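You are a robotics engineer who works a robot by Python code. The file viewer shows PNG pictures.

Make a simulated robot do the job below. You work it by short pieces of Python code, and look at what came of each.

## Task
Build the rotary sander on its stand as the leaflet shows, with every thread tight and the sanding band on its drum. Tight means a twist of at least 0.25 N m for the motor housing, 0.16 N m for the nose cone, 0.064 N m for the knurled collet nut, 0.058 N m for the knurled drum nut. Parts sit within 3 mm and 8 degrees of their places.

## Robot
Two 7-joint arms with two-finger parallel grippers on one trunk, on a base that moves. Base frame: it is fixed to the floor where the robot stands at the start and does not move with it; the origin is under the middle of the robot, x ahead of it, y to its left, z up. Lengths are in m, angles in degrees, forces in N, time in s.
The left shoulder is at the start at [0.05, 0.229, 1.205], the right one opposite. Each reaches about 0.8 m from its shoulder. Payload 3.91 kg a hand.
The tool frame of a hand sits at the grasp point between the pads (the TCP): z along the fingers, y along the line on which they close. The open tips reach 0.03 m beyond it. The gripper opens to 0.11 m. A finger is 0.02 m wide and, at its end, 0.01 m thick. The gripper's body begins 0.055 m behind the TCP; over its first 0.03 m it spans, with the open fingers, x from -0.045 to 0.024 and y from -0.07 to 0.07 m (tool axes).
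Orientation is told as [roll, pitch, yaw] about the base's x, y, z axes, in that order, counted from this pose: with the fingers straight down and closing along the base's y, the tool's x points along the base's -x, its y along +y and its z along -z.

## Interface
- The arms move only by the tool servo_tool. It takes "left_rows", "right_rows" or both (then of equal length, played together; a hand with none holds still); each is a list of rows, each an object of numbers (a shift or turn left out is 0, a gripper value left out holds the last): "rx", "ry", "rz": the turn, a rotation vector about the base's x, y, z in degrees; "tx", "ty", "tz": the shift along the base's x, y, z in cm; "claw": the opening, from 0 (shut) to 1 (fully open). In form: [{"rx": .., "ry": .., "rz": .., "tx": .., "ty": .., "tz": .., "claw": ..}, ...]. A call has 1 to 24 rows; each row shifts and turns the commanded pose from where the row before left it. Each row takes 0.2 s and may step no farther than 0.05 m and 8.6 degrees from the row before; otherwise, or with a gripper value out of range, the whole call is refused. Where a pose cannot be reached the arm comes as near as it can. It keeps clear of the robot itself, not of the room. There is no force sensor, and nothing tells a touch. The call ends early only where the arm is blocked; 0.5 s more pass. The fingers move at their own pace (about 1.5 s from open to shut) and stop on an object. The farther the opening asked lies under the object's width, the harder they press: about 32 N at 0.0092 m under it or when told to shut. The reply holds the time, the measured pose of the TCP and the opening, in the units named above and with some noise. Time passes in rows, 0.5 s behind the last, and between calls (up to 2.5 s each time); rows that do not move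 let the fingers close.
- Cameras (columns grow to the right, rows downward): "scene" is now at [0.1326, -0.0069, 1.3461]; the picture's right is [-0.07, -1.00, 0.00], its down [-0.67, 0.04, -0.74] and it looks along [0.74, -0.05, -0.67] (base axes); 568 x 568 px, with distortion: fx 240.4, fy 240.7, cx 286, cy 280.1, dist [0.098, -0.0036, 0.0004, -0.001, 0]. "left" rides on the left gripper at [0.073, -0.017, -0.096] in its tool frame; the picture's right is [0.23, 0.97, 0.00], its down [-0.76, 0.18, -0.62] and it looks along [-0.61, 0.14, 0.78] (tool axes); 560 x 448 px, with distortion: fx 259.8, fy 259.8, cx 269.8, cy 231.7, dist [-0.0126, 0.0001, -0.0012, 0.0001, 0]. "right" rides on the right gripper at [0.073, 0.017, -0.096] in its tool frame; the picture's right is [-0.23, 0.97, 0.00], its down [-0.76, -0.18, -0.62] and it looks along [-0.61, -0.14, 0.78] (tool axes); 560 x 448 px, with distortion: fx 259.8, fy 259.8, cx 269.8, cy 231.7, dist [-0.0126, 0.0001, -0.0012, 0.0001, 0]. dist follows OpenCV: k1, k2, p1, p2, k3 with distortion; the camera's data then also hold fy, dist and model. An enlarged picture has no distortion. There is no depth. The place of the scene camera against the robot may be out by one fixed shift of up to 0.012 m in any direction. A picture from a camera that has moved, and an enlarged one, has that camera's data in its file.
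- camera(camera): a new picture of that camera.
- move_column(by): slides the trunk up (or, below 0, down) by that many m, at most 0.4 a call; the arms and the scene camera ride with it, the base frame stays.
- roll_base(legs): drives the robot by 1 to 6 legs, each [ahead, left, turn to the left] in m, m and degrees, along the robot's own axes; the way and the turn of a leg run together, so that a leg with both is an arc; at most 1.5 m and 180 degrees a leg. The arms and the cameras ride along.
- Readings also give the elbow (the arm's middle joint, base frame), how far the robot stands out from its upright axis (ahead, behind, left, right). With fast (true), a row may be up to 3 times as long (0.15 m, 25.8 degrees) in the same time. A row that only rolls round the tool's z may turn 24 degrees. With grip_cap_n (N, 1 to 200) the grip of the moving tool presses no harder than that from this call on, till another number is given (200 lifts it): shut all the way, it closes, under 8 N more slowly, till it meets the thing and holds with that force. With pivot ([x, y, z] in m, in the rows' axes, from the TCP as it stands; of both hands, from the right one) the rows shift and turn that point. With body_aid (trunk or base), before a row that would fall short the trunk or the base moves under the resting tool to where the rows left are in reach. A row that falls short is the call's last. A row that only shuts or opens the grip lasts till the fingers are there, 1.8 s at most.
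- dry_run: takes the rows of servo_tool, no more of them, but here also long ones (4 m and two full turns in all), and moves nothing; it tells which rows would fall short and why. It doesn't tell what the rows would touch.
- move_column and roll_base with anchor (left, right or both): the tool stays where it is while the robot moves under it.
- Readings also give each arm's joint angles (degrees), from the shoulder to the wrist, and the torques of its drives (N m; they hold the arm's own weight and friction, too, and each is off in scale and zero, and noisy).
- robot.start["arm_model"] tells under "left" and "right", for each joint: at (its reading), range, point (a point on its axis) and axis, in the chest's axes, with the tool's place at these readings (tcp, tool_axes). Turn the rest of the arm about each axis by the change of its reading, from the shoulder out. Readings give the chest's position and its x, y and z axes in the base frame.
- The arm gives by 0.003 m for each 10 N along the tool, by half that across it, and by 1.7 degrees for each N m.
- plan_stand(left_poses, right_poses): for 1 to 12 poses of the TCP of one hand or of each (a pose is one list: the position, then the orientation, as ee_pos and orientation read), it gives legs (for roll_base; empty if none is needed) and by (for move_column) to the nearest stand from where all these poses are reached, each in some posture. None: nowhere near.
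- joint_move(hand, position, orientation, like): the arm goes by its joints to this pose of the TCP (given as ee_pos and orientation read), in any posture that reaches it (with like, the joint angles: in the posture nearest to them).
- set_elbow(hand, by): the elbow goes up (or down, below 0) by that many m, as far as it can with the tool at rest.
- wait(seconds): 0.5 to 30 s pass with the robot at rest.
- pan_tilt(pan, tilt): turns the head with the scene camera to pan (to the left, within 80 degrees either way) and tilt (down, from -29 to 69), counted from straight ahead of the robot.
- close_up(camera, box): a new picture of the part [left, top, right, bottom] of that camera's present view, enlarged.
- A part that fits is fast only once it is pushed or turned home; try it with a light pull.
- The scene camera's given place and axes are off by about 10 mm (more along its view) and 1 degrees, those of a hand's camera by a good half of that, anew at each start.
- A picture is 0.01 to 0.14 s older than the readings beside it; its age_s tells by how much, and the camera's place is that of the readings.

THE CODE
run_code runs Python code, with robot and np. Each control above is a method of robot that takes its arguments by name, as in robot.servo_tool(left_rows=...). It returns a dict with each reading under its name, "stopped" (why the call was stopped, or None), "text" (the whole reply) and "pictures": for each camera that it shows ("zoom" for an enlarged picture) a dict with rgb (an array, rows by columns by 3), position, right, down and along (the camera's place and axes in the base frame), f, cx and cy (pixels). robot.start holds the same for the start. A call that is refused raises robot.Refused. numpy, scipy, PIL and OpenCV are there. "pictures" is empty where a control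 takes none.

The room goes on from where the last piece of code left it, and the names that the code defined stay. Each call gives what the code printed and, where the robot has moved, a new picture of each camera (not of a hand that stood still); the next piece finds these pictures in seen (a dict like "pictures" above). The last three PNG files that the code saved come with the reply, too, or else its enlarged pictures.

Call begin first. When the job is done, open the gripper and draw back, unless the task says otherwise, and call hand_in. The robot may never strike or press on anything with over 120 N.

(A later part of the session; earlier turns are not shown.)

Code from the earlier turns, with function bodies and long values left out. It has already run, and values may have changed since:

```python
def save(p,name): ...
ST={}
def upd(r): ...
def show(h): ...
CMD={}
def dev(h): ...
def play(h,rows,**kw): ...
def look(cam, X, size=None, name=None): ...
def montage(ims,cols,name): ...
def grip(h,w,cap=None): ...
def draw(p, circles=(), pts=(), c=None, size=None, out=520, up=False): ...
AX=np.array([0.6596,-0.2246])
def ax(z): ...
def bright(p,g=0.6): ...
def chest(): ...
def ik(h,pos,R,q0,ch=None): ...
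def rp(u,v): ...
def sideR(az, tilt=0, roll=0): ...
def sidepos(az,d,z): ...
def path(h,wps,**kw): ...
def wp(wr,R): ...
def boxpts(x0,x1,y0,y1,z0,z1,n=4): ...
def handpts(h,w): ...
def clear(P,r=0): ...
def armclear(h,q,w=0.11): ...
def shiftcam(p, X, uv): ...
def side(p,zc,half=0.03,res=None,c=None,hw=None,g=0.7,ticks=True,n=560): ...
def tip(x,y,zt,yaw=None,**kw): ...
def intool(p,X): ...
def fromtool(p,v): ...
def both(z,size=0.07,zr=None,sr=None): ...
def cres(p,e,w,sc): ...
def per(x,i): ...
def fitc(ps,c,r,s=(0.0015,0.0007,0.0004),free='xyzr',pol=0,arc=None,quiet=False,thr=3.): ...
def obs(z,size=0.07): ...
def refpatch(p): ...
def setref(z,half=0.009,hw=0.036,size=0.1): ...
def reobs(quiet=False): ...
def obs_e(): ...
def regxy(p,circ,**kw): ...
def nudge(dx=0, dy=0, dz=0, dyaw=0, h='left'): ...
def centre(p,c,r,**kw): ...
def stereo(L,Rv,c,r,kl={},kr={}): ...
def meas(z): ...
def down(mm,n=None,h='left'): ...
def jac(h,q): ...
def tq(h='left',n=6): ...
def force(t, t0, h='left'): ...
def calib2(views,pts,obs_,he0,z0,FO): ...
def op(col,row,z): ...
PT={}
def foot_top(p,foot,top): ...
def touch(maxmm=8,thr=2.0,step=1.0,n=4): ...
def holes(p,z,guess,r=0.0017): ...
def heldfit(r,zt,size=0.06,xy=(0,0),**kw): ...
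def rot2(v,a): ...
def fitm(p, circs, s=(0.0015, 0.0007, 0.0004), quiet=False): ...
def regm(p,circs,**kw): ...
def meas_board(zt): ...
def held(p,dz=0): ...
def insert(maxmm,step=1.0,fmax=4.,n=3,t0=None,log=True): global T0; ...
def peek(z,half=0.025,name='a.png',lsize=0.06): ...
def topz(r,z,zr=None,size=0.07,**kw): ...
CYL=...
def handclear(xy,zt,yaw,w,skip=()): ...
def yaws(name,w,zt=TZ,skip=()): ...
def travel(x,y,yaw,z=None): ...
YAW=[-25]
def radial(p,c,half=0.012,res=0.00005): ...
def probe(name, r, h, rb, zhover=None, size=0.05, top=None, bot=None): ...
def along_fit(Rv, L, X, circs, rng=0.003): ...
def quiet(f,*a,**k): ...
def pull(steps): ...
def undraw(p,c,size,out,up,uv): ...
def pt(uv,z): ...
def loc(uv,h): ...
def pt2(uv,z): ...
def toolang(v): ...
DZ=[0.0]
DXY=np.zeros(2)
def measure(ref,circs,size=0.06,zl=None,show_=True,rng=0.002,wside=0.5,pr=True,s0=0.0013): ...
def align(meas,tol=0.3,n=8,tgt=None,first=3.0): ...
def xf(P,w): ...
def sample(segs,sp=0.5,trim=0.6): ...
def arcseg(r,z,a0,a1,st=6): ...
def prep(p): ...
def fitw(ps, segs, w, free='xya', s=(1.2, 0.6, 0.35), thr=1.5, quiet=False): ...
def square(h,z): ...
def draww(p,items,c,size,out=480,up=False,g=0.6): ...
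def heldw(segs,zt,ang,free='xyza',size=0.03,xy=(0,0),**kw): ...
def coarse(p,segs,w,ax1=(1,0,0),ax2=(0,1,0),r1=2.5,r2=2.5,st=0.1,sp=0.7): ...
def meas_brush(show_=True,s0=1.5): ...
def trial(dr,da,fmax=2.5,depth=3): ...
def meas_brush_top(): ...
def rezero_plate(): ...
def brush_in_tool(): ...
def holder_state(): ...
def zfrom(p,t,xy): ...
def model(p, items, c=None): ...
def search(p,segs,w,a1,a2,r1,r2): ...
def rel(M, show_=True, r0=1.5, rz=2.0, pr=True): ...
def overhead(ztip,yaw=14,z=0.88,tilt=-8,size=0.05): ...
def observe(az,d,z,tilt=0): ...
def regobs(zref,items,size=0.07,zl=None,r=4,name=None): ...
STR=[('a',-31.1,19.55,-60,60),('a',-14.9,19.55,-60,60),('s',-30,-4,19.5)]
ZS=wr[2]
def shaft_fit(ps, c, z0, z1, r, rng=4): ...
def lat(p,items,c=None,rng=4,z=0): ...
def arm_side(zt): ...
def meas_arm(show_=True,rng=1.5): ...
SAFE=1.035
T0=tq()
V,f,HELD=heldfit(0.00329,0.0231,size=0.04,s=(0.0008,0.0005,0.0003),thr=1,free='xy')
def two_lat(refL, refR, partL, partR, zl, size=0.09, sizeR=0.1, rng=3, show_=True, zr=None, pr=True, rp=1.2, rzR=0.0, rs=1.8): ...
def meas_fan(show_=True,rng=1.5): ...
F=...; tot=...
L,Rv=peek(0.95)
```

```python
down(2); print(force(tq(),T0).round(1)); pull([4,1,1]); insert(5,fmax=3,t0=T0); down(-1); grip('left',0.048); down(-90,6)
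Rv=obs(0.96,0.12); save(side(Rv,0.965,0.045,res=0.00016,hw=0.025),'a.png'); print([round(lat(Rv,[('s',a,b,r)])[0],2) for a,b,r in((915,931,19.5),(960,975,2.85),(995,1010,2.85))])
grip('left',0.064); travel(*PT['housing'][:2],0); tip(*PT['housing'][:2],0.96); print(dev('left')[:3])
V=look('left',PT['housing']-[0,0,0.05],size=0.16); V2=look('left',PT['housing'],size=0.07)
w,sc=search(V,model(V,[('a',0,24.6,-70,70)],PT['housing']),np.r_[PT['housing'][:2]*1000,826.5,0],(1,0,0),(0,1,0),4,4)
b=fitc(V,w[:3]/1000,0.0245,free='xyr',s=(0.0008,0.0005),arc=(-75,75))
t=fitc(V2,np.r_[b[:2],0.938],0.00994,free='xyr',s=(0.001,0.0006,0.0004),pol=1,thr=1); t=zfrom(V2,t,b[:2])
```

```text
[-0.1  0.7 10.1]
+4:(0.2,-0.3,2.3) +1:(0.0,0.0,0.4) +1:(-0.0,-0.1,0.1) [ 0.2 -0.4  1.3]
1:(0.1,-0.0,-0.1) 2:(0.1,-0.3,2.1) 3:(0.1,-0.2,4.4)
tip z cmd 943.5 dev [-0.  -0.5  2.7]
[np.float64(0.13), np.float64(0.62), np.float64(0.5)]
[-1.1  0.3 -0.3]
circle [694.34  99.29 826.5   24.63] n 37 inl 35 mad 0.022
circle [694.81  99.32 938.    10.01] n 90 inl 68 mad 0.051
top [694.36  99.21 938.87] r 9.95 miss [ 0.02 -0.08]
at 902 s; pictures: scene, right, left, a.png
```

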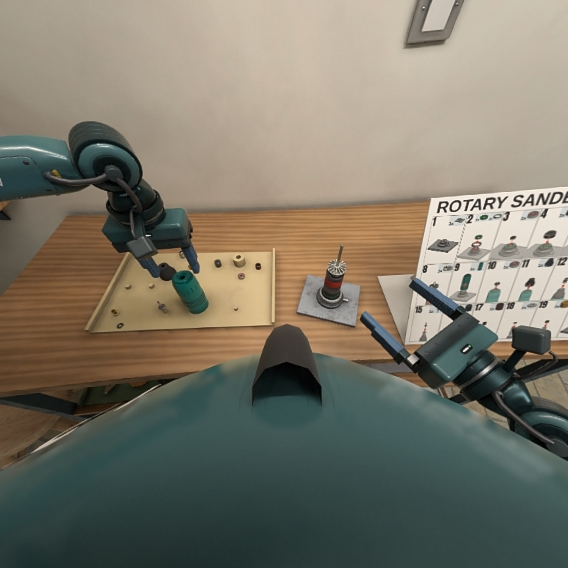

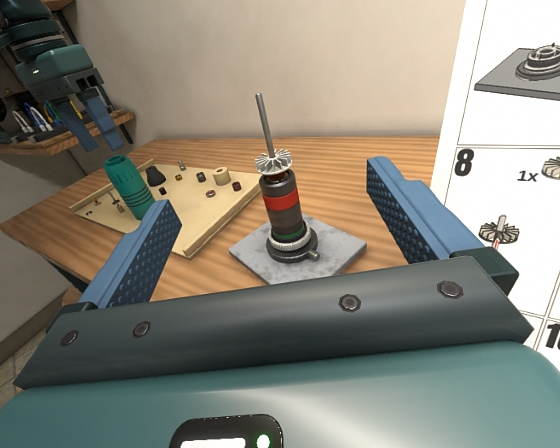

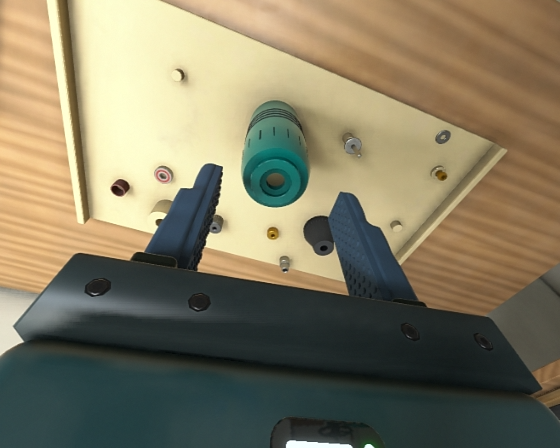

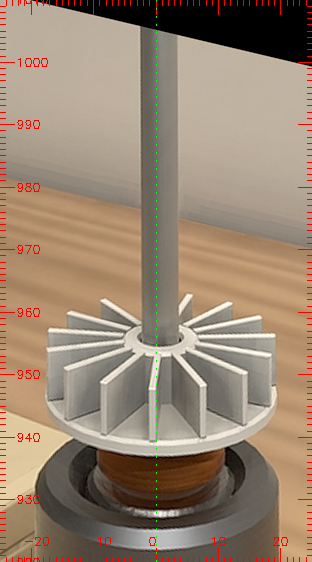

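```python
tip(b[0],b[1],0.9025); print(grip('left',0.03,cap=25)); down(-25,3)
V3,f,HELD=heldfit(0.00995,0.03-(t[2]-0.9025),size=0.06,s=(0.001,0.0006,0.0004),pol=1,thr=1,free='xy')
del CYL['housing']
travel(*AX,92,z=1.112); tip(*AX,1.098,92); show('left')
Rv=obs(1.02,0.11); print('housing',lat(Rv,[('s',1024,1040,24.6)])[:2],'shaft',lat(Rv,[('s',995,1012,2.85)])[:2]); save(side(Rv,1.02,0.025,res=0.00016,hw=0.03),'a.png')
```

```text
0.046
circle [694.3   99.26 963.87   9.95] n 88 inl 68 mad 0.068
in tool [ 0.02 -0.02 -6.37] w 0.046
left [0.6582, -0.2256, 1.1294] [-0.2, -0.3, 91.4] w 0.046 q [109.0, -5.9, -93.5, 68.7, -70.6, 92.2, -6.2] t 912.1
housing (np.float64(0.050000000000014554), np.float32(1.882489)) shaft (np.float64(0.3250000000000411), np.float32(1.8169779))
at 912 s; pictures: scene, left, a.png
```

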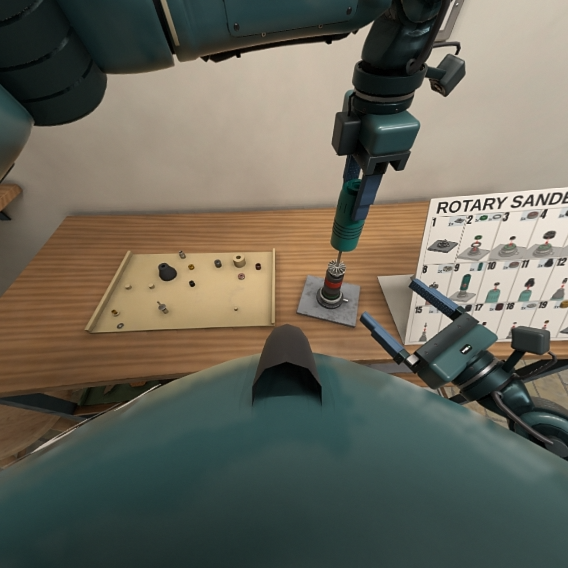

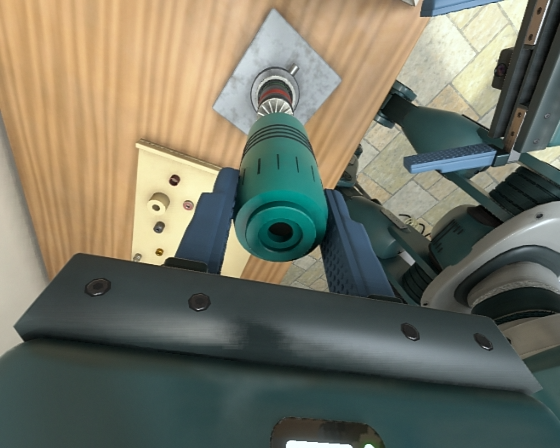

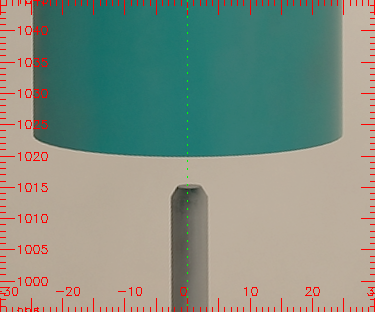

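```python
insert(58,step=15,fmax=2)
observe(196,0.145,0.935); Rv=regobs(ZS,STR,zl=920)
def zbot(): return CMD['left'][0][2]*1000-30-74.5
def meas_h1(show_=True,rng=1.5):
    zb=zbot()
    return two_lat([('a',ZS-31.1,19.55,-60,60),('a',878.9,19.5,-60,60),('a',867.9,19.1,-60,60),('a',864.3,19.8,-60,60),('a',858,22.2,-90,90)],[('s',900,min(zb-3,930),19.5)],[('a',zb,24.6,-70,70)],[('s',zb+1,zb+22,24.6)],(zb+860)/2,size=0.1,sizeR=0.11,zr=(zb+915)/2,show_=show_,rng=rng,rp=1.5,rs=2.5)
DXY[:]=0; DZ[0]=0.001; Y,L,Rv=meas_h1(rng=4)
```

```text
15:(-0.0,0.0,0.1) 30:(-0.0,0.0,0.5) 45:(0.1,-0.1,-0.3) 58:(0.1,0.3,0.0)
tip z cmd 1040.0 dev [-0.9 -0.4  0.1]
right [0.5211, -0.2649, 0.9363] [-9.1, 89.8, -173.3] w 0.1101 q [-38.3, 43.8, -23.6, 132.6, -102.5, -23.0, -60.6] t 922.0
clear [0.038 0.069 0.097]
observer shift [-0.19  0.49 -1.62] sc 1.70
off [-1.11 -0.92] left alone [-0.98 -1.33] in hand [0.  0.2] obs -0.02 dz -0.1 sc [1.2 1.4 1.9 1.5]
at 922 s; pictures: scene, right, left, a.png
```

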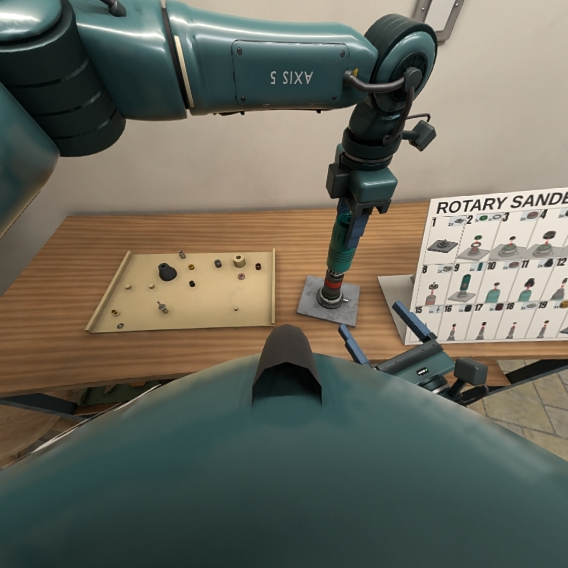

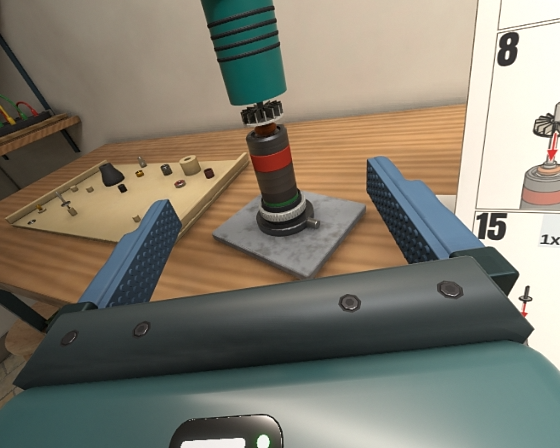

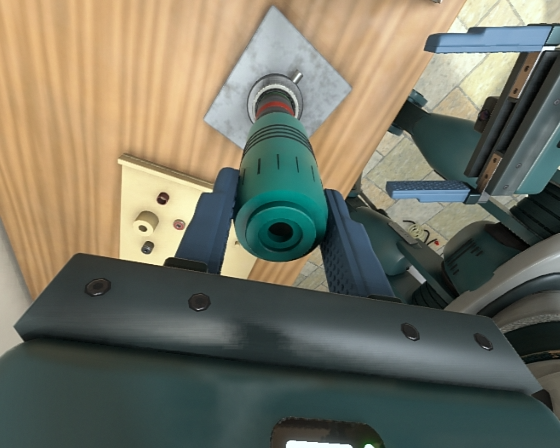

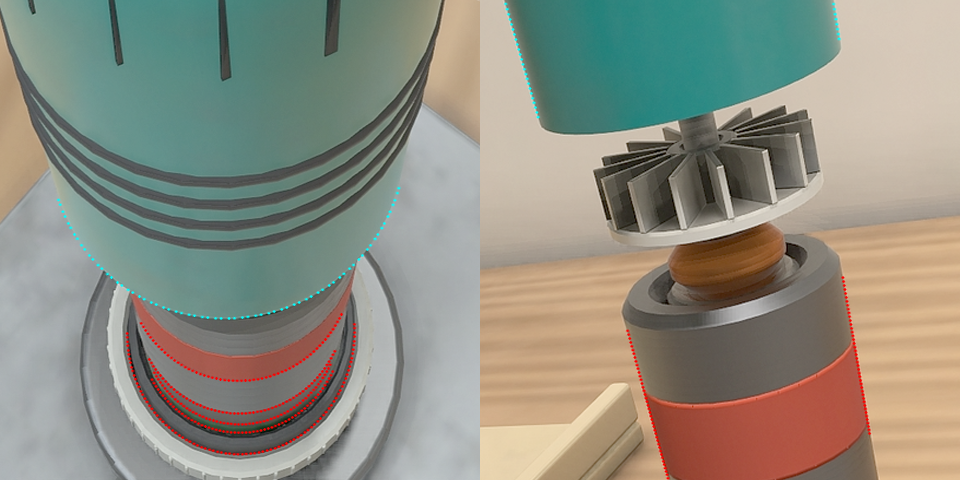

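```python
Y,L,Rv=align(lambda:meas_h1(False),tol=0.6,n=3,tgt=AX+[0.0001,-0.0004])
tot,F=insert(zbot()-886,step=4,fmax=2)
observe(194,0.145,0.887)
WR=[('s',858.8,863.5,21.65),('a',864.3,19.8,-70,70),('a',858,22.2,-70,70)]
Rv=regobs(0,WR,zl=865,name='b.png')
L=look('left',ax(0.85),size=0.11); L['position']=L['position']+np.r_[DXY,DZ[0]]; W0=np.r_[AX*1000,0,0]
it=[('a',864.3,19.8,-60,60),('a',858,22.2,-70,70),('a',867.9,19.1,-40,40)]
wl,s1=search(L,model(L,it),W0,(1,0,0),(0,1,0),2,2); print(wl-W0,s1); L['position']=L['position']-np.r_[wl[:2]-W0[:2],0]/1000
cl=fitc(L,ax(0.8415),0.0328,free='xyr',arc=[(-10,100),(-110,-60)],s=(0.001,0.0006,0.0004))
save(draww(L,[(model(L,it),W0),(arcseg(cl[3]*1000,0,0,360),np.r_[cl[:3]*1000,0])],ax(0.85),0.085,560,True),'a.png')
```

```text
off [-1.13 -0.92] left alone [-1.01 -1.3 ] in hand [0.  0.2] obs -0.02 dz -0.1 sc [1.2 1.4 1.8 1.5]
off [0.35 0.11] left alone [ 0.44 -0.18] in hand [0.  0.2] obs -0.02 dz -0.1 sc [1.2 1.4 1.8 1.5]
4:(-0.0,0.0,-0.6) 8:(0.1,0.0,-0.6) 12:(0.2,0.0,-0.7) 16:(0.0,0.1,-0.6) 20:(0.1,0.1,-0.8) 24:(0.0,0.1,-0.7) 28:(-0.0,0.0,-0.3) 32:(0.2,-0.1,-0.3) 36:(0.1,0.1,-0.3) 40:(0.0,0.0,-0.6) 44:(0.1,0.0,-0.4) 48:(0.1,0.1,-0.1) 52:(0.1,0.2,-0.7) 56:(0.1,0.1,-0.6) 60:(0.2,0.1,-0.8) 64:(0.2,-0.0,-0.6) 68:(0.4,0.4,-0.8) 72:(0.1,0.5,-0.2) 76:(0.2,0.4,-1.4) 80:(0.1,0.2,-0.8)
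tip z cmd 960.5 dev [-0.5 -1.3  1.9]
right [0.5192, -0.2604, 0.8859] [-1.9, 89.7, -168.0] w 0.1101 q [-33.4, 42.1, -31.4, 122.8, -111.9, -29.7, -52.6] t 955.6
clear [0.036 0.021 0.097]
observer shift [ 0.02 -0.07 -0.17] sc 1.51
[ 0.825 -0.4    0.     0.   ] 1.1464835
circle [ 659.86 -225.1   841.5    32.85] n 34 inl 15 mad 0.128
at 956 s; pictures: scene, right, left, b.png, a.png
```

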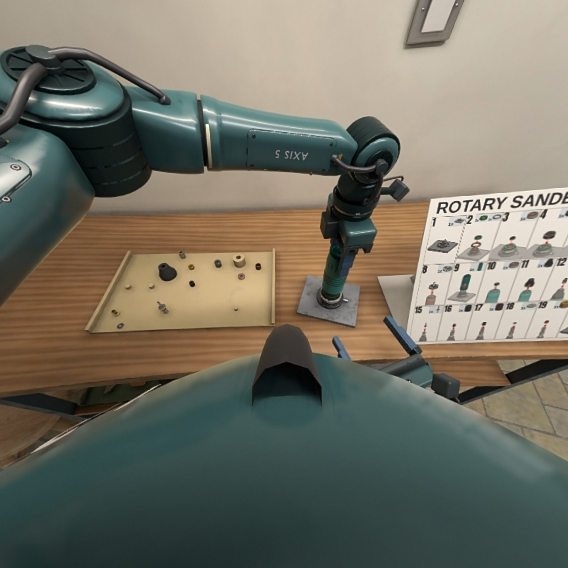

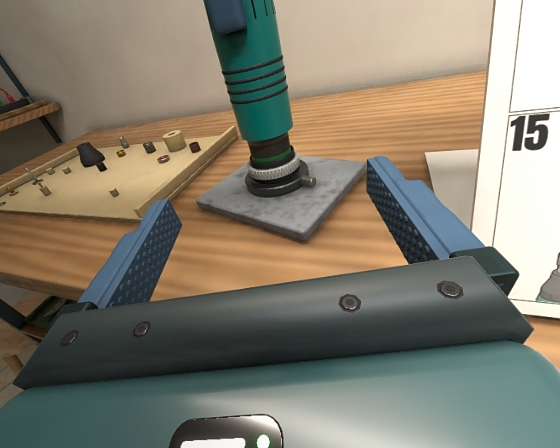

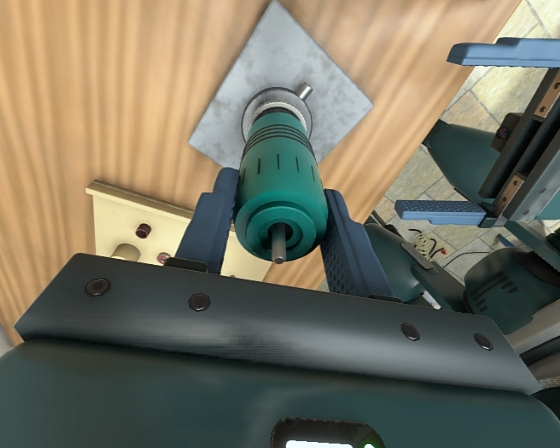

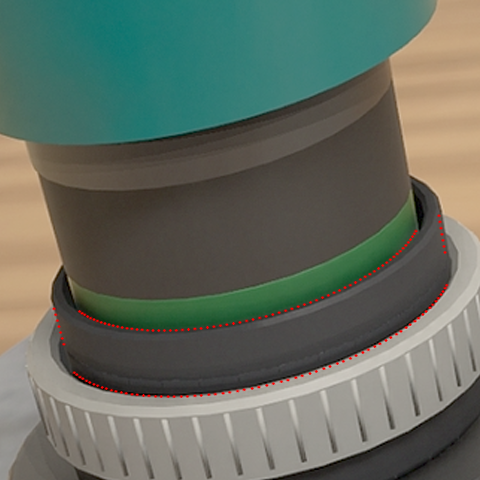

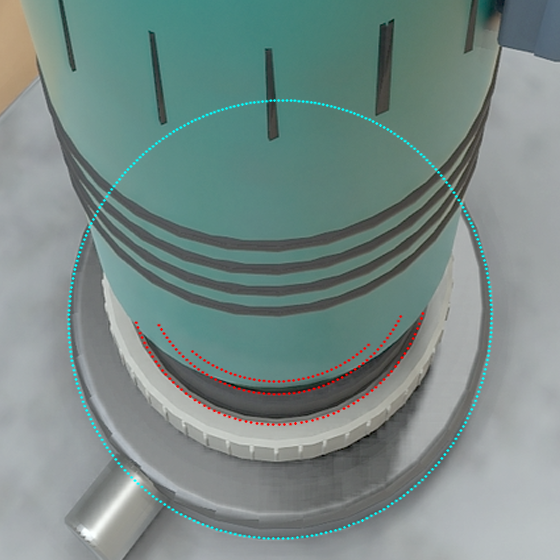

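```python
DXY[:]=DXY-(wl[:2]-W0[:2])/1000
insert(zbot()-867,step=4,fmax=2)
def meas_h2(show_=True,rng=1.2):
    zb=zbot()
    return two_lat([('a',841,33.1,30,105),('a',841,33.1,-105,-55),('a',833.7,33.2,-20,40)],[('s',858.8,862.5,21.65)],[('a',zb,24.6,-70,70)],[('s',zb+1,zb+18,24.6)],850,size=0.11,sizeR=0.075,zr=868,show_=show_,rng=rng,rp=1.2,rs=2.0)
Y,L,Rv=align(meas_h2,tol=0.35,n=5,first=2)
```

```text
4:(-0.1,0.1,-0.3) 8:(0.2,0.0,-0.3) 12:(0.1,-0.0,-0.3) 16:(0.0,-0.0,-0.1) 19:(0.1,-0.1,-0.2)
tip z cmd 941.5 dev [-0.3  0.5  0.9]
off [-0.07  0.7 ] left alone [0.11 0.12] in hand [0.2 0.1] obs 0.28 dz -0.1 sc [1.4 1.5 1.  1.3]
off [-0.31  0.49] left alone [ 0.1  -0.85] in hand [0.1 0.1] obs 1.02 dz -0.1 sc [1.4 1.4 0.8 1.3]
off [-0.33  0.5 ] left alone [ 0.09 -0.84] in hand [0.1 0.1] obs 0.98 dz -0.1 sc [1.4 1.4 0.9 1.3]
off [-0.36  0.41] left alone [-0.01 -0.68] in hand [0.2 0.1] obs 0.98 dz -0.1 sc [1.3 1.4 0.9 1.3]
off [-0.25  0.41] left alone [ 0.1  -0.71] in hand [0.2 0.1] obs 0.95 dz -0.1 sc [1.3 1.4 0.9 1.3]
at 968 s; pictures: scene, left, a.png
```

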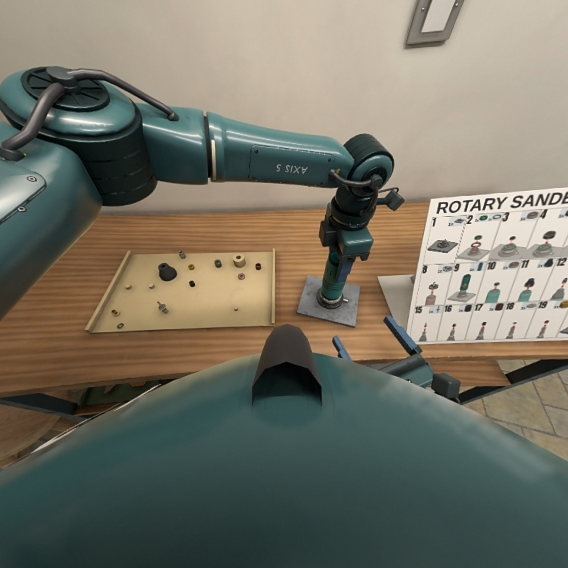

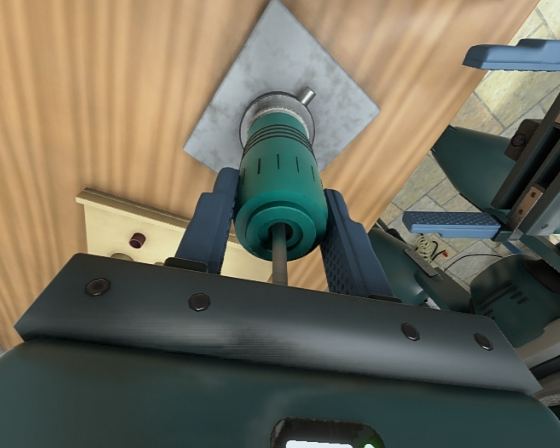

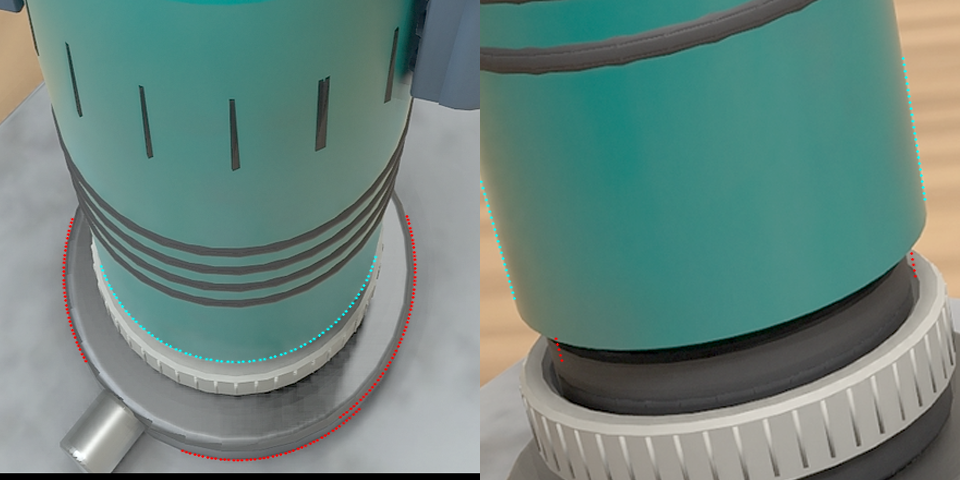

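```python
setref(0.833,half=0.008,hw=0.04,size=0.11)
insert(10,step=1,fmax=4)
def hz():
    Rv=obs(0.865,0.075); W=np.r_[AX*1000,ZB[0],0]
    w,sc=search(Rv,model(Rv,[('a',0,24.6,-75,75),('s',2,18,24.6),('a',29.0,25.0,-30,30)][:2]),W,obs_e(),(0,0,1),1.5,1.5); ZB[0]=w[2]; return Rv,w[2],(w[:3]-W[:3])@obs_e(),sc
Rv=obs(0.865,0.075); save(side(Rv,0.862,0.018,res=0.0001,hw=0.032),'a.png')
```

```text
1:(0.0,0.0,0.2) 2:(0.0,0.8,-0.1) 3:(-0.0,0.4,0.5) 4:(0.1,2.8,0.5) 5:(-0.1,2.5,1.0) 6:(-0.1,2.7,3.1) 7:(-0.3,3.0,4.8)
tip z cmd 934.5 dev [-1.3 -0.1  4.3]
at 980 s; pictures: scene, right, left, a.png
```

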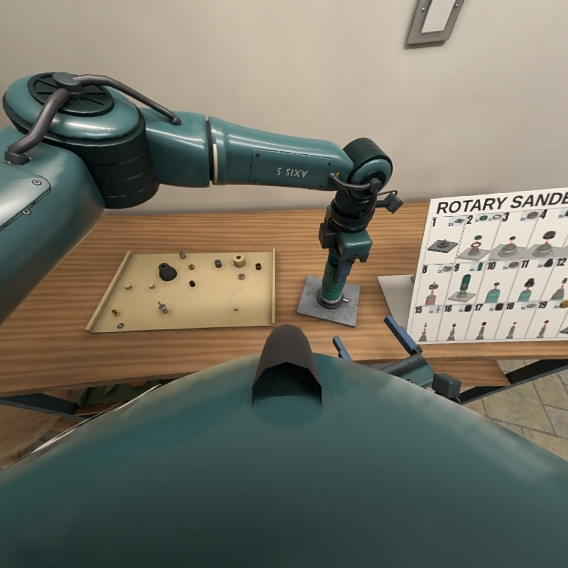

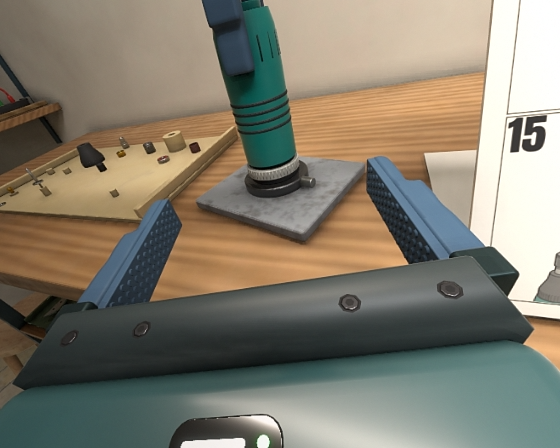

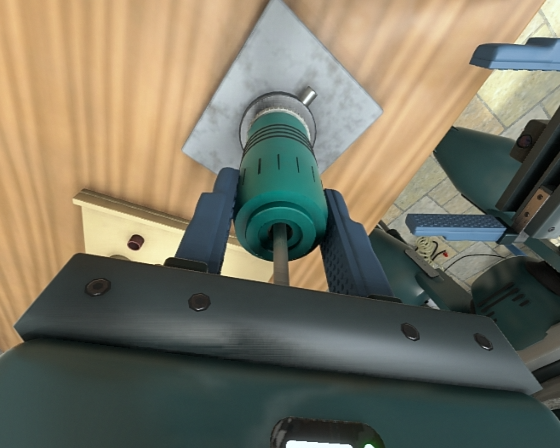

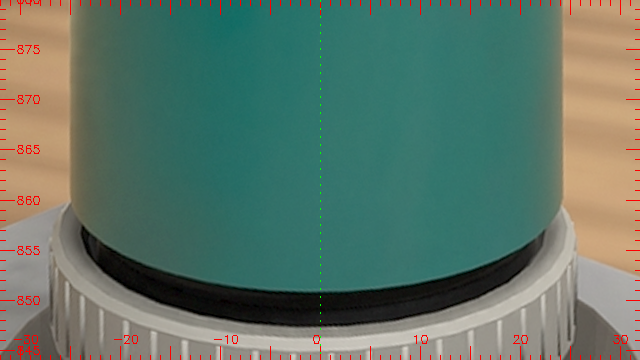

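```python
play('left',[dict(ty=0.08)]); print(grip('left',0.03,cap=10)); print(force(tq(),T0).round(1))
ZB=[861.7]
def yawnow(): return YAW[0]
def turn(deg,dz=0,step=8):
    n=int(np.ceil(abs(deg)/step-1e-9)); play('left',[dict(rz=float(deg/n),tz=float(dz/10/n))]*n); YAW[0]+=deg
YAW[0]=92
for i in range(8):
    turn(-10); t=tq(n=4); Rv,z,s,sc=hz(); print('yaw',YAW[0],'z %.2f s %.2f'%(z,s),'tau7 %.2f'%(t[6]-T0[6]),'F',force(t,T0).round(1),'w',ST['left_gripper_width'])
    if abs(t[6]-T0[6])>0.2: break
reobs(); save(side(Rv,0.862,0.018,res=0.0001,hw=0.032),'a.png')
```

```text
0.0462
[-0.1  0.9  4.6]
yaw 82 z 861.80 s -0.48 tau7 -0.05 F [-0.3  1.6  4.4] w 0.0462
yaw 72 z 861.70 s -0.30 tau7 -0.05 F [-0.2  3.5  4.3] w 0.0462
yaw 62 z 861.62 s -0.32 tau7 -0.04 F [-0.4  3.   4.5] w 0.0462
yaw 52 z 861.57 s -0.30 tau7 -0.08 F [-0.3  2.9  5. ] w 0.0462
yaw 42 z 861.52 s -0.30 tau7 -0.07 F [0.  2.9 4.6] w 0.0462
yaw 32 z 861.52 s -0.48 tau7 -0.02 F [0.3 1.  4.4] w 0.0462
yaw 22 z 861.47 s -0.48 tau7 -0.02 F [0.1 1.3 4. ] w 0.0462
yaw 12 z 861.42 s -0.48 tau7 -0.06 F [-0.3  1.3  4.1] w 0.0462
observer drift mm -0.58 0.05 cc 0.98
at 998 s; pictures: scene, right, left, a.png
```

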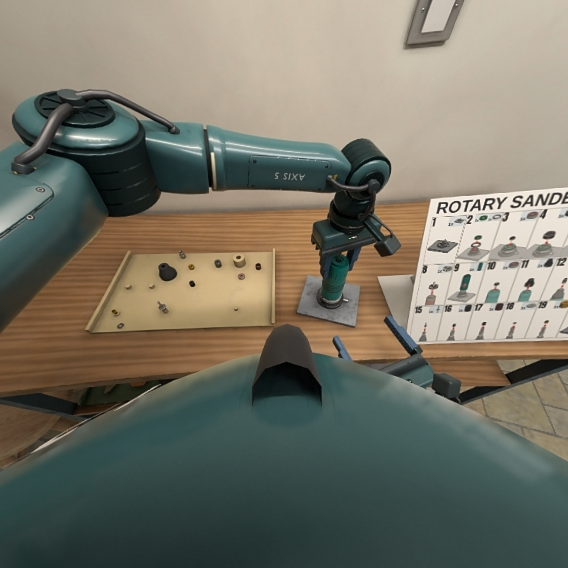

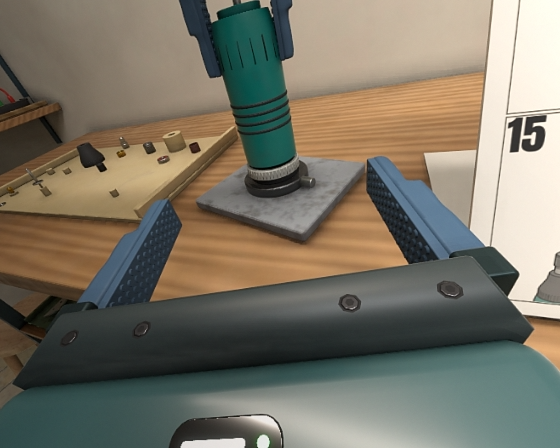

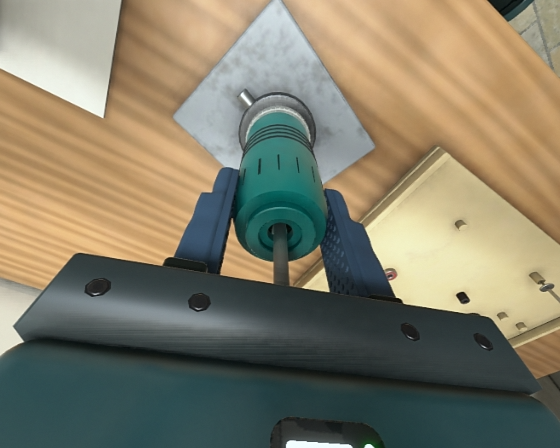

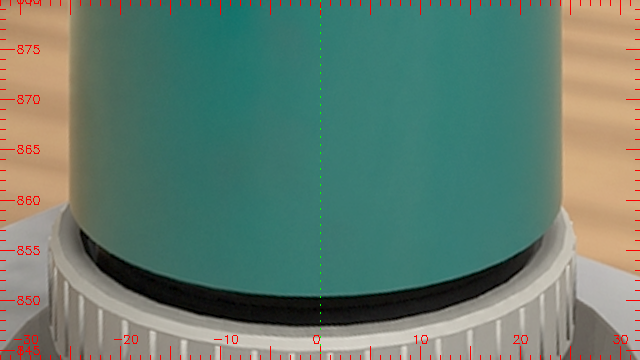

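```python
def screw(ymin,step,pitch,taumax,zf=None,n=4,every=3):
    i=0
    while YAW[0]-step>=ymin:
        turn(-step,-pitch*step/360); t=tq(n=n); tau=t[6]-T0[6]; F=force(t,T0); i+=1
        if abs(tau)>taumax: t=tq(n=10); tau=t[6]-T0[6]
        if i%every==0 or abs(tau)>taumax*0.7: print('yaw',YAW[0],('z %.2f'%zf()[1]) if zf else '','tau7 %.3f'%tau,'F',F.round(1))
        if abs(tau)>taumax: return True
        if np.hypot(*F[:2])>2.5:
            d=F[:2]/np.hypot(*F[:2])*0.04; play('left',[dict(tx=float(d[0]),ty=float(d[1]))])
    return False
def regrip(wopen,wclose,cap,yaw=240,dz=0):
    global T0
    grip('left',wopen); turn(yaw-YAW[0],step=20); T0=tq(n=10); print('regrip',grip('left',wclose,cap=cap))
    if dz: down(dz,1)
    print(force(tq(),T0).round(1),ST['left_joint angles'][6])
tight=screw(-60,12,2.0,0.16,hz); print(ST['left_joint angles'])
if not tight:
    down(-1.5); regrip(0.06,0.03,10,dz=1); tight=screw(-60,12,2.0,0.16,hz)
reobs(); Rv=hz()[0]; save(side(Rv,0.862,0.018,res=0.0001,hw=0.032),'a.png'); print(tight,YAW)
```

```text
yaw -24 z 861.17 tau7 -0.063 F [0.1 1.1 3.8]
yaw -60 z 861.02 tau7 -0.023 F [0.5 0.3 2.6]
[91.4, -5.2, -101.2, 72.9, -85.4, 79.2, -155.1]
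regrip 0.0464
[0.1 0.3 2.1] 142.8
yaw 204 z 860.82 tau7 -0.005 F [0.4 0.3 3.6]
yaw 168 z 860.62 tau7 0.008 F [-0.1  0.4 -0.6]
yaw 132 z 860.37 tau7 -0.017 F [ 0.1  3.5 -0.3]
yaw 96 z 860.30 tau7 0.010 F [ 0.5  0.6 -1. ]
yaw 60 z 860.10 tau7 0.028 F [ 0.6  0.1 -1. ]
yaw 24 z 859.85 tau7 0.030 F [ 0.6  0.3 -0.8]
yaw -12 z 859.85 tau7 0.018 F [ 0.5 -2.2 -6.6]
yaw -48 z 859.65 tau7 -0.017 F [-0.3 -2.  -7. ]
observer drift mm -0.46 0.3 cc 0.99
False [-60]
at 1072 s; pictures: scene, right, left, a.png
```

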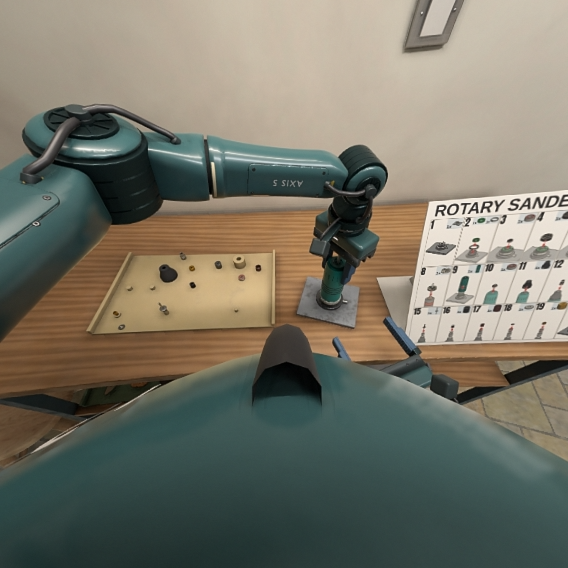

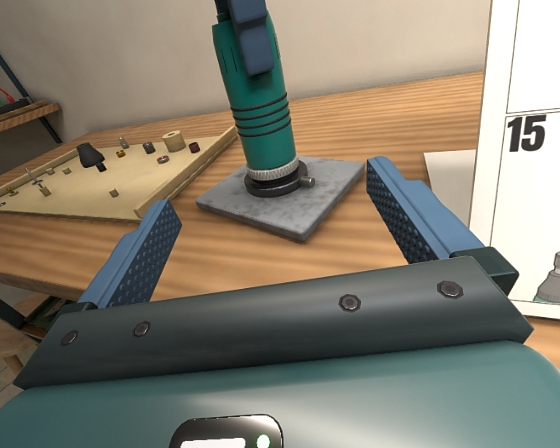

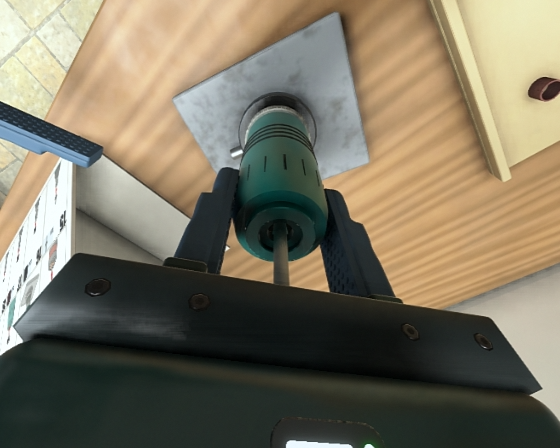

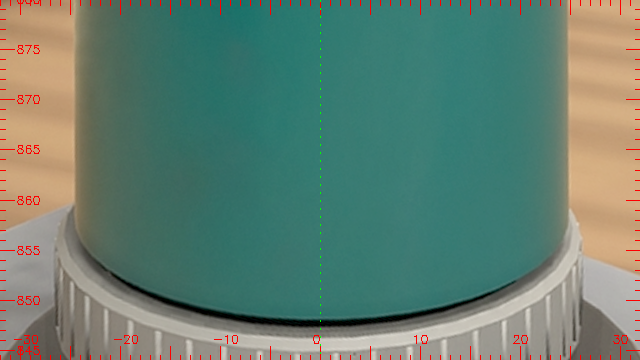

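```python
print(dev('left')[:3],ST['chest position'])
grip('left',0.06); turn(240-YAW[0],step=20)
def centre_on(zt,r,tol=0.45,**kw):
    # bring the open hand's axis onto a circle that it looks down on
    for i in range(3):
        pos,R=CMD['left']; V,f,v=heldfit(r,zt,free='xy',**kw); d=R@np.r_[v[:2],0]*1000
        if np.linalg.norm(d)<tol or np.linalg.norm(d)>3: break
        g=1 if np.linalg.norm(d)>1 else 0.6
        play('left',[dict(tx=float(g*d[0]/10),ty=float(g*d[1]/10),tz=0.15),dict(tz=-0.15)])
    return V,f,v
V,f,v=heldfit(0.00995,-0.0063,size=0.06,s=(0.0015,0.0008,0.0004),pol=1,thr=1,free='xyz',arc=[(-130,130)])
save(draw(bright(V),[f],c=f[:3],size=0.05,out=400,up=True),'b.png')
T0=tq(n=12); print(grip('left',0.03,cap=10),force(tq(),T0).round(1)); down(1,1); reobs(); ZB[0]=859.3
tight=screw(-60,6,2.0,0.13,hz,every=5)
Rv=hz()[0]; save(side(Rv,0.862,0.018,res=0.0001,hw=0.032),'a.png'); print(tight,YAW)
```

```text
[-1.1066 -0.574   2.5667] [0.2383, -0.061, 1.2095]
circle [ 661.35 -225.47  968.14    9.95] n 63 inl 43 mad 0.031
in tool [-1.42  0.06 -5.21] w 0.0606
0.0466 [-0.2 -0.  -0.5]
observer drift mm 0.34 -0.22 cc 0.99
yaw 210 z 859.15 tau7 -0.005 F [ 0.1 -0.5  2.6]
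yaw 180 z 859.05 tau7 -0.027 F [-0.1  0.  -0.3]
yaw 150 z 857.73 tau7 0.010 F [ 0.6  0.2 -0.4]
yaw 120 z 857.75 tau7 -0.000 F [ 0.2  0.2 -0.2]
yaw 90 z 857.70 tau7 0.012 F [ 0.2  0.3 -0.6]
yaw 60 z 857.68 tau7 0.007 F [ 0.3  0.4 -1. ]
yaw 30 z 858.23 tau7 0.045 F [ 0.5  0.3 -0.9]
yaw 0 z 858.13 tau7 -0.078 F [-2.5  1.4 -6.4]
yaw -30 z 857.95 tau7 -0.123 F [0.4 0.3 1.9]
yaw -60 z 857.95 tau7 -0.075 F [ 0.2  0.4 -0.6]
False [-60]
at 1186 s; pictures: scene, right, b.png, a.png
```

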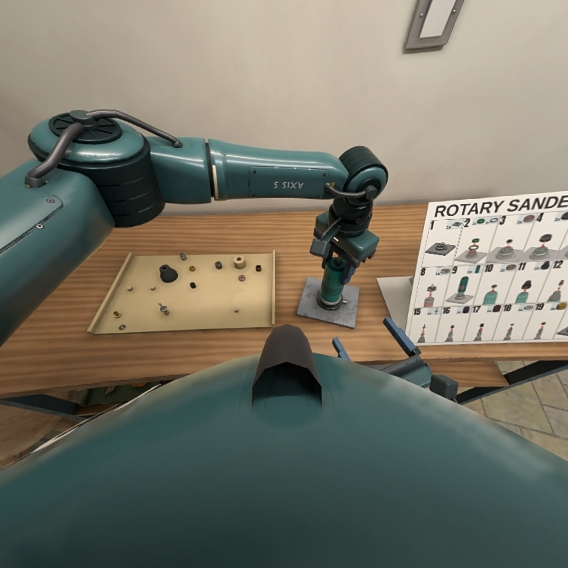

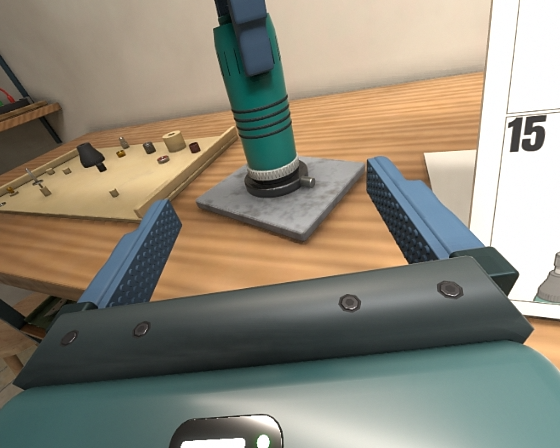

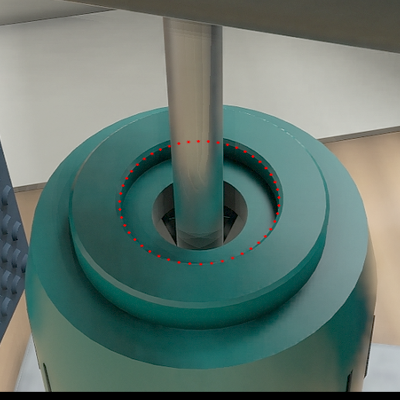

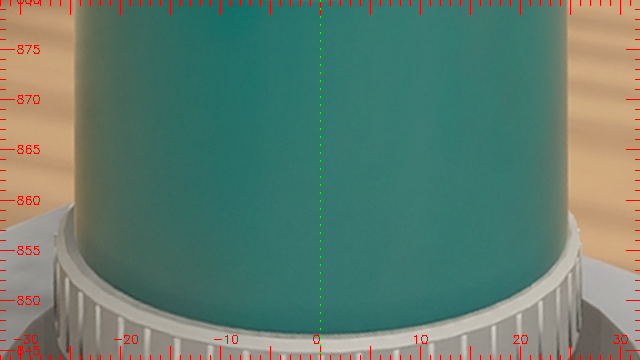

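```python
import inspect
show('left'); show('right'); print(YAW, CMD['left'][0], SAFE)
a=robot.camera(camera='scene')['pictures']['scene']; b=robot.camera(camera='left')['pictures']['left']; c=robot.camera(camera='right')['pictures']['right']
from PIL import Image
Image.fromarray(a['rgb']).save('a.png'); Image.fromarray(b['rgb']).save('b.png'); Image.fromarray(c['rgb']).save('c.png')
```

```text
left [0.66, -0.2238, 0.966] [-0.1, -0.1, -60.4] w 0.0459 q [89.6, -5.3, -100.3, 72.3, -87.2, 80.0, -155.0] t 1185.6
right [0.5195, -0.2605, 0.8872] [-3.1, 89.8, -169.2] w 0.1101 q [-33.1, 41.7, -31.6, 121.4, -113.8, -30.0, -50.6] t 1185.6
[-60] [ 0.6621 -0.2241  0.9603] 1.035
at 1186 s; pictures: a.png, b.png, c.png
```

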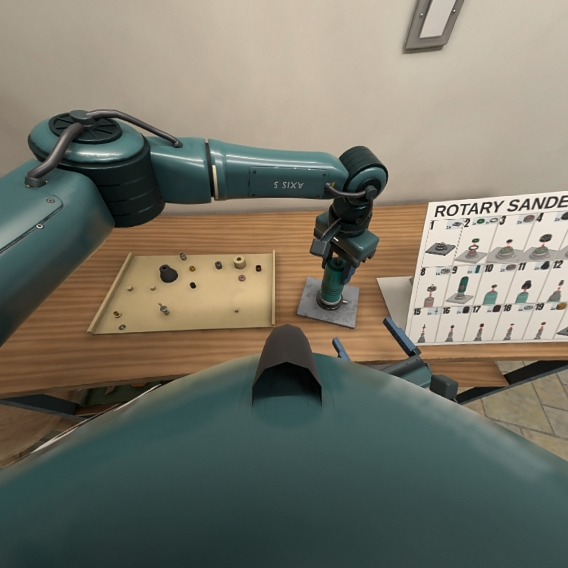

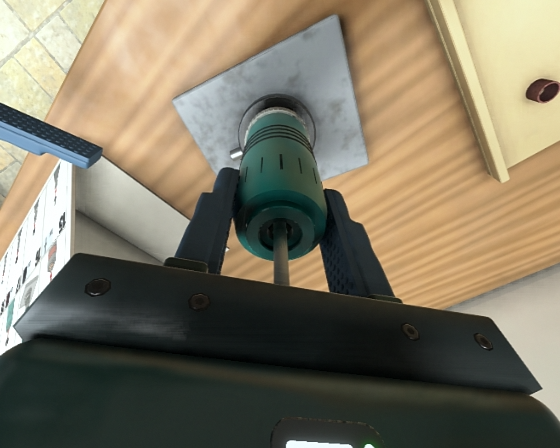

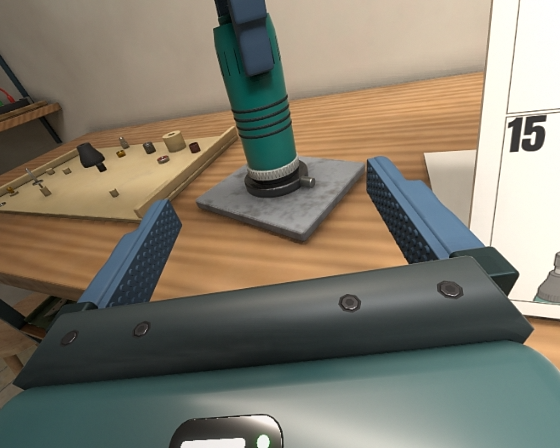

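```python
Ta=tq(n=10); print(dev('left').round(1), Ta.round(2))
down(-2,1); Tb=tq(n=10); print(dev('left').round(1), force(Tb,Ta).round(1), Tb[6].round(3))
grip('left',0.06); Tc=tq(n=10); print(dev('left').round(1), force(Tc,Ta).round(1), Tc[6].round(3))
Rv,z,l,sc=hz(); print(z,l,sc)
save(side(Rv,0.862,0.03),'a.png')
```

```text
[-2.1  0.3  5.7 -0.1 -0.  -0.6] [13.1   0.77  5.48 -0.56 -0.06  0.27  0.04]
[-2.1  0.3  3.7 -0.1 -0.  -0.6] [-0.7 -0.  -5.8] 0.037
[-0.7  1.   5.4 -0.1 -0.  -0.6] [ 0.2 -0.2  0.1] 0.127
858.0000000000001 0.09999999999999457 1.780968
at 1196 s; pictures: scene, left, a.png
```

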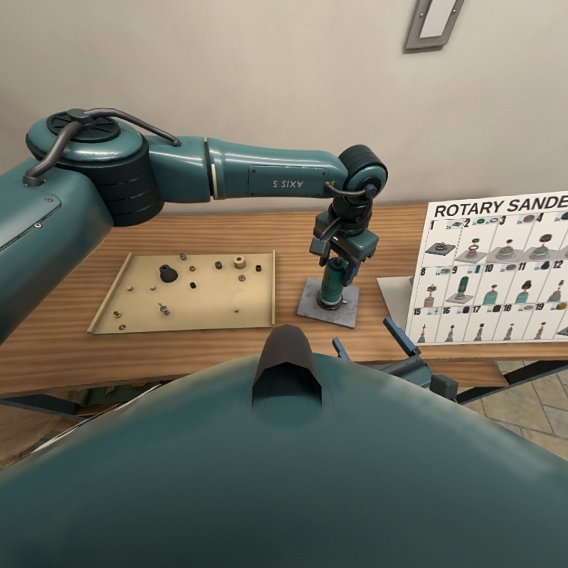

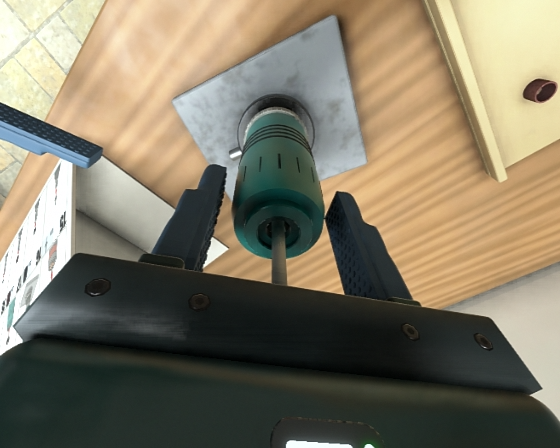

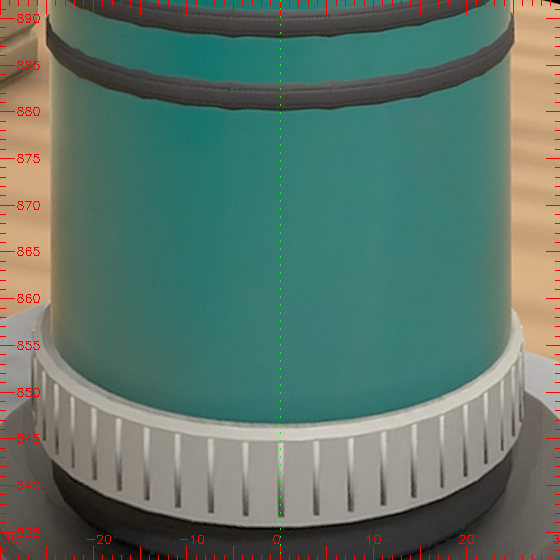

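```python
def avgpos(h='left',n=10):
    P=[];O=[]
    for i in range(n):
        upd(robot.servo_tool(**{h+'_rows':[dict()]})); P.append(ST[h+'_ee_pos']); O.append(ST[h+'_orientation'])
    return np.mean(P,0),np.mean(O,0),np.std(P,0)
print(avgpos())
```

```text
(array([ 0.6615, -0.2231,  0.9677]), array([  0. ,  -0.1, -60.6]), array([0., 0., 0.]))
at 1199 s; pictures: scene
```

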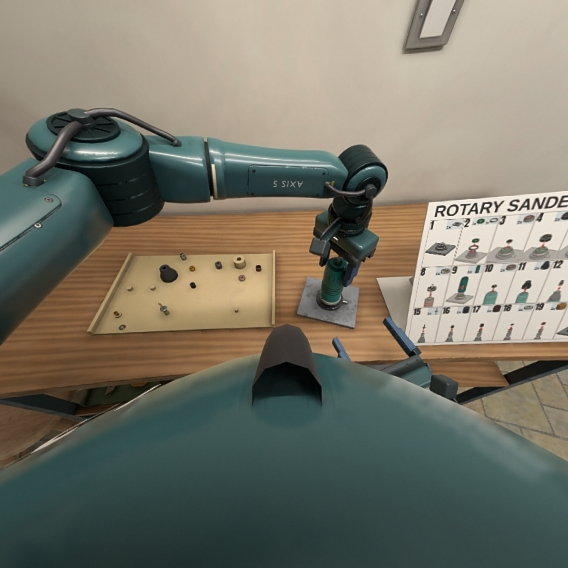

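```python
CMD['left'][0][2]+=0.0044
play('left',[dict(tx=-0.12,ty=-0.07)])
turn(200,step=20); show('left'); print(dev('left').round(1))
# friction baseline when turning negative with open hand
out=[]
for i in range(4):
    turn(-3); out.append(tq(n=6)[6])
print(np.round(out,3))
T0=tq(n=12); print(T0.round(3))
print(grip('left',0.036,cap=25)); t=tq(n=10); print(force(t,T0).round(1),(t-T0)[6].round(3)); show('left')
L0=look('left',ax(0.93),size=0.16); save(L0,'a.png')
```

```text
left [0.6596, -0.2246, 0.9664] [-0.1, -0.4, 139.6] w 0.0599 q [95.1, -6.9, -107.0, 72.0, -79.3, 75.3, 44.3] t 1201.7
[-1.3  0.2 -0.3  0.3  0.2 -0.4]
[0.142 0.133 0.145 0.135]
[13.057  1.307  5.326 -1.216 -0.035  0.283  0.128]
0.0461
[1.9 1.7 0.2] 0.025
left [0.6594, -0.2245, 0.9674] [-0.1, -0.3, 127.7] w 0.0461 q [94.7, -6.8, -106.5, 71.9, -80.0, 75.8, 32.4] t 1218.3
at 1218 s; pictures: scene, left, a.png
```

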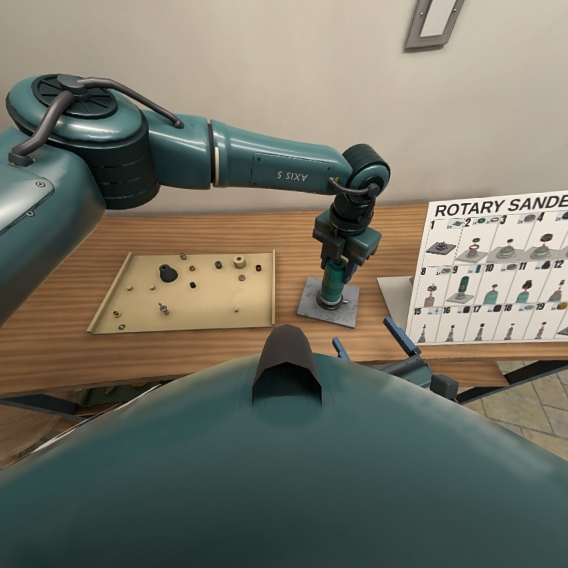

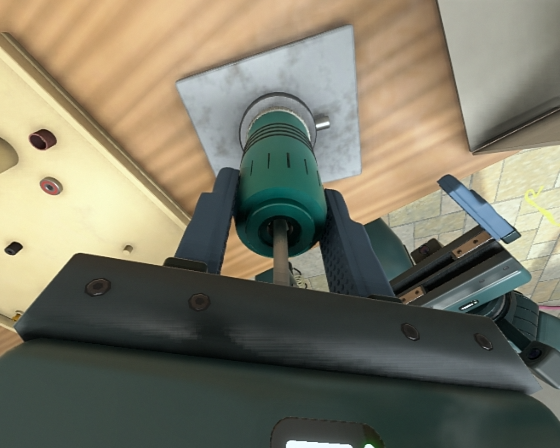

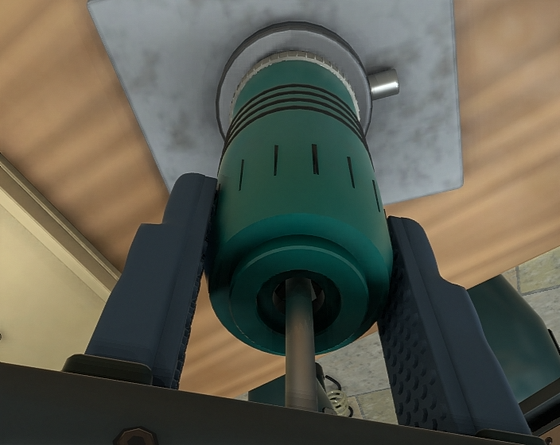

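```python
R0=look('right',ax(0.85),size=0.16)
T0[6]=0.135
out=[]
for i in range(25):
    turn(-2,-0.011); t=tq(n=5); tau=t[6]-T0[6]
    out.append('%d:%.2f(%.1f)'%(YAW[0],tau,dev('left')[5]))
    if abs(tau)>0.33:
        t=tq(n=12); tau=t[6]-T0[6]; out.append('->%.3f'%tau)
        if abs(tau)>0.33: break
print(' '.join(out)); print(force(t,T0).round(1))
L1=look('left',ax(0.93),size=0.16); R1=look('right',ax(0.85),size=0.16)
montage([L0['rgb'],L1['rgb'],R0['rgb'],R1['rgb']],2,'a.png')
```

```text
Traceback (most recent call last):
  File "code23", line 21, in play
    HIST[h].append(dev(h))
                   ~~~^^^
  File "code23", line 10, in dev
    p,R=pose(h); return np.r_[(p-CMD[h][0])*1000,Rot.from_matrix(R@CMD[h][1].T).as_rotvec(degrees=True)]
        ~~~~^^^
  File "code7", line 11, in pose
    def pose(h): return np.array(ST[h+'_ee_pos'],float), o2R(ST[h+'_orientation'])
                                                         ~~~^^^^^^^^^^^^^^^^^^^^^^
  File "code7", line 3, in o2R
    def o2R(o): return Rot.from_euler('xyz',o,degrees=True).as_matrix()@R0
                       ~~~~~~~~~~~~~~~~~~~~~~~~~~~~~~~~~~~~~~~~~~~~~~~~^~~
ValueError: matmul: Input operand 1 does not have enough dimensions (has 0, gufunc core with signature (n?,k),(k,m?)->(n?,m?) requires 1)
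at 1219 s; pictures: scene, right, 3470_zoom.png
```

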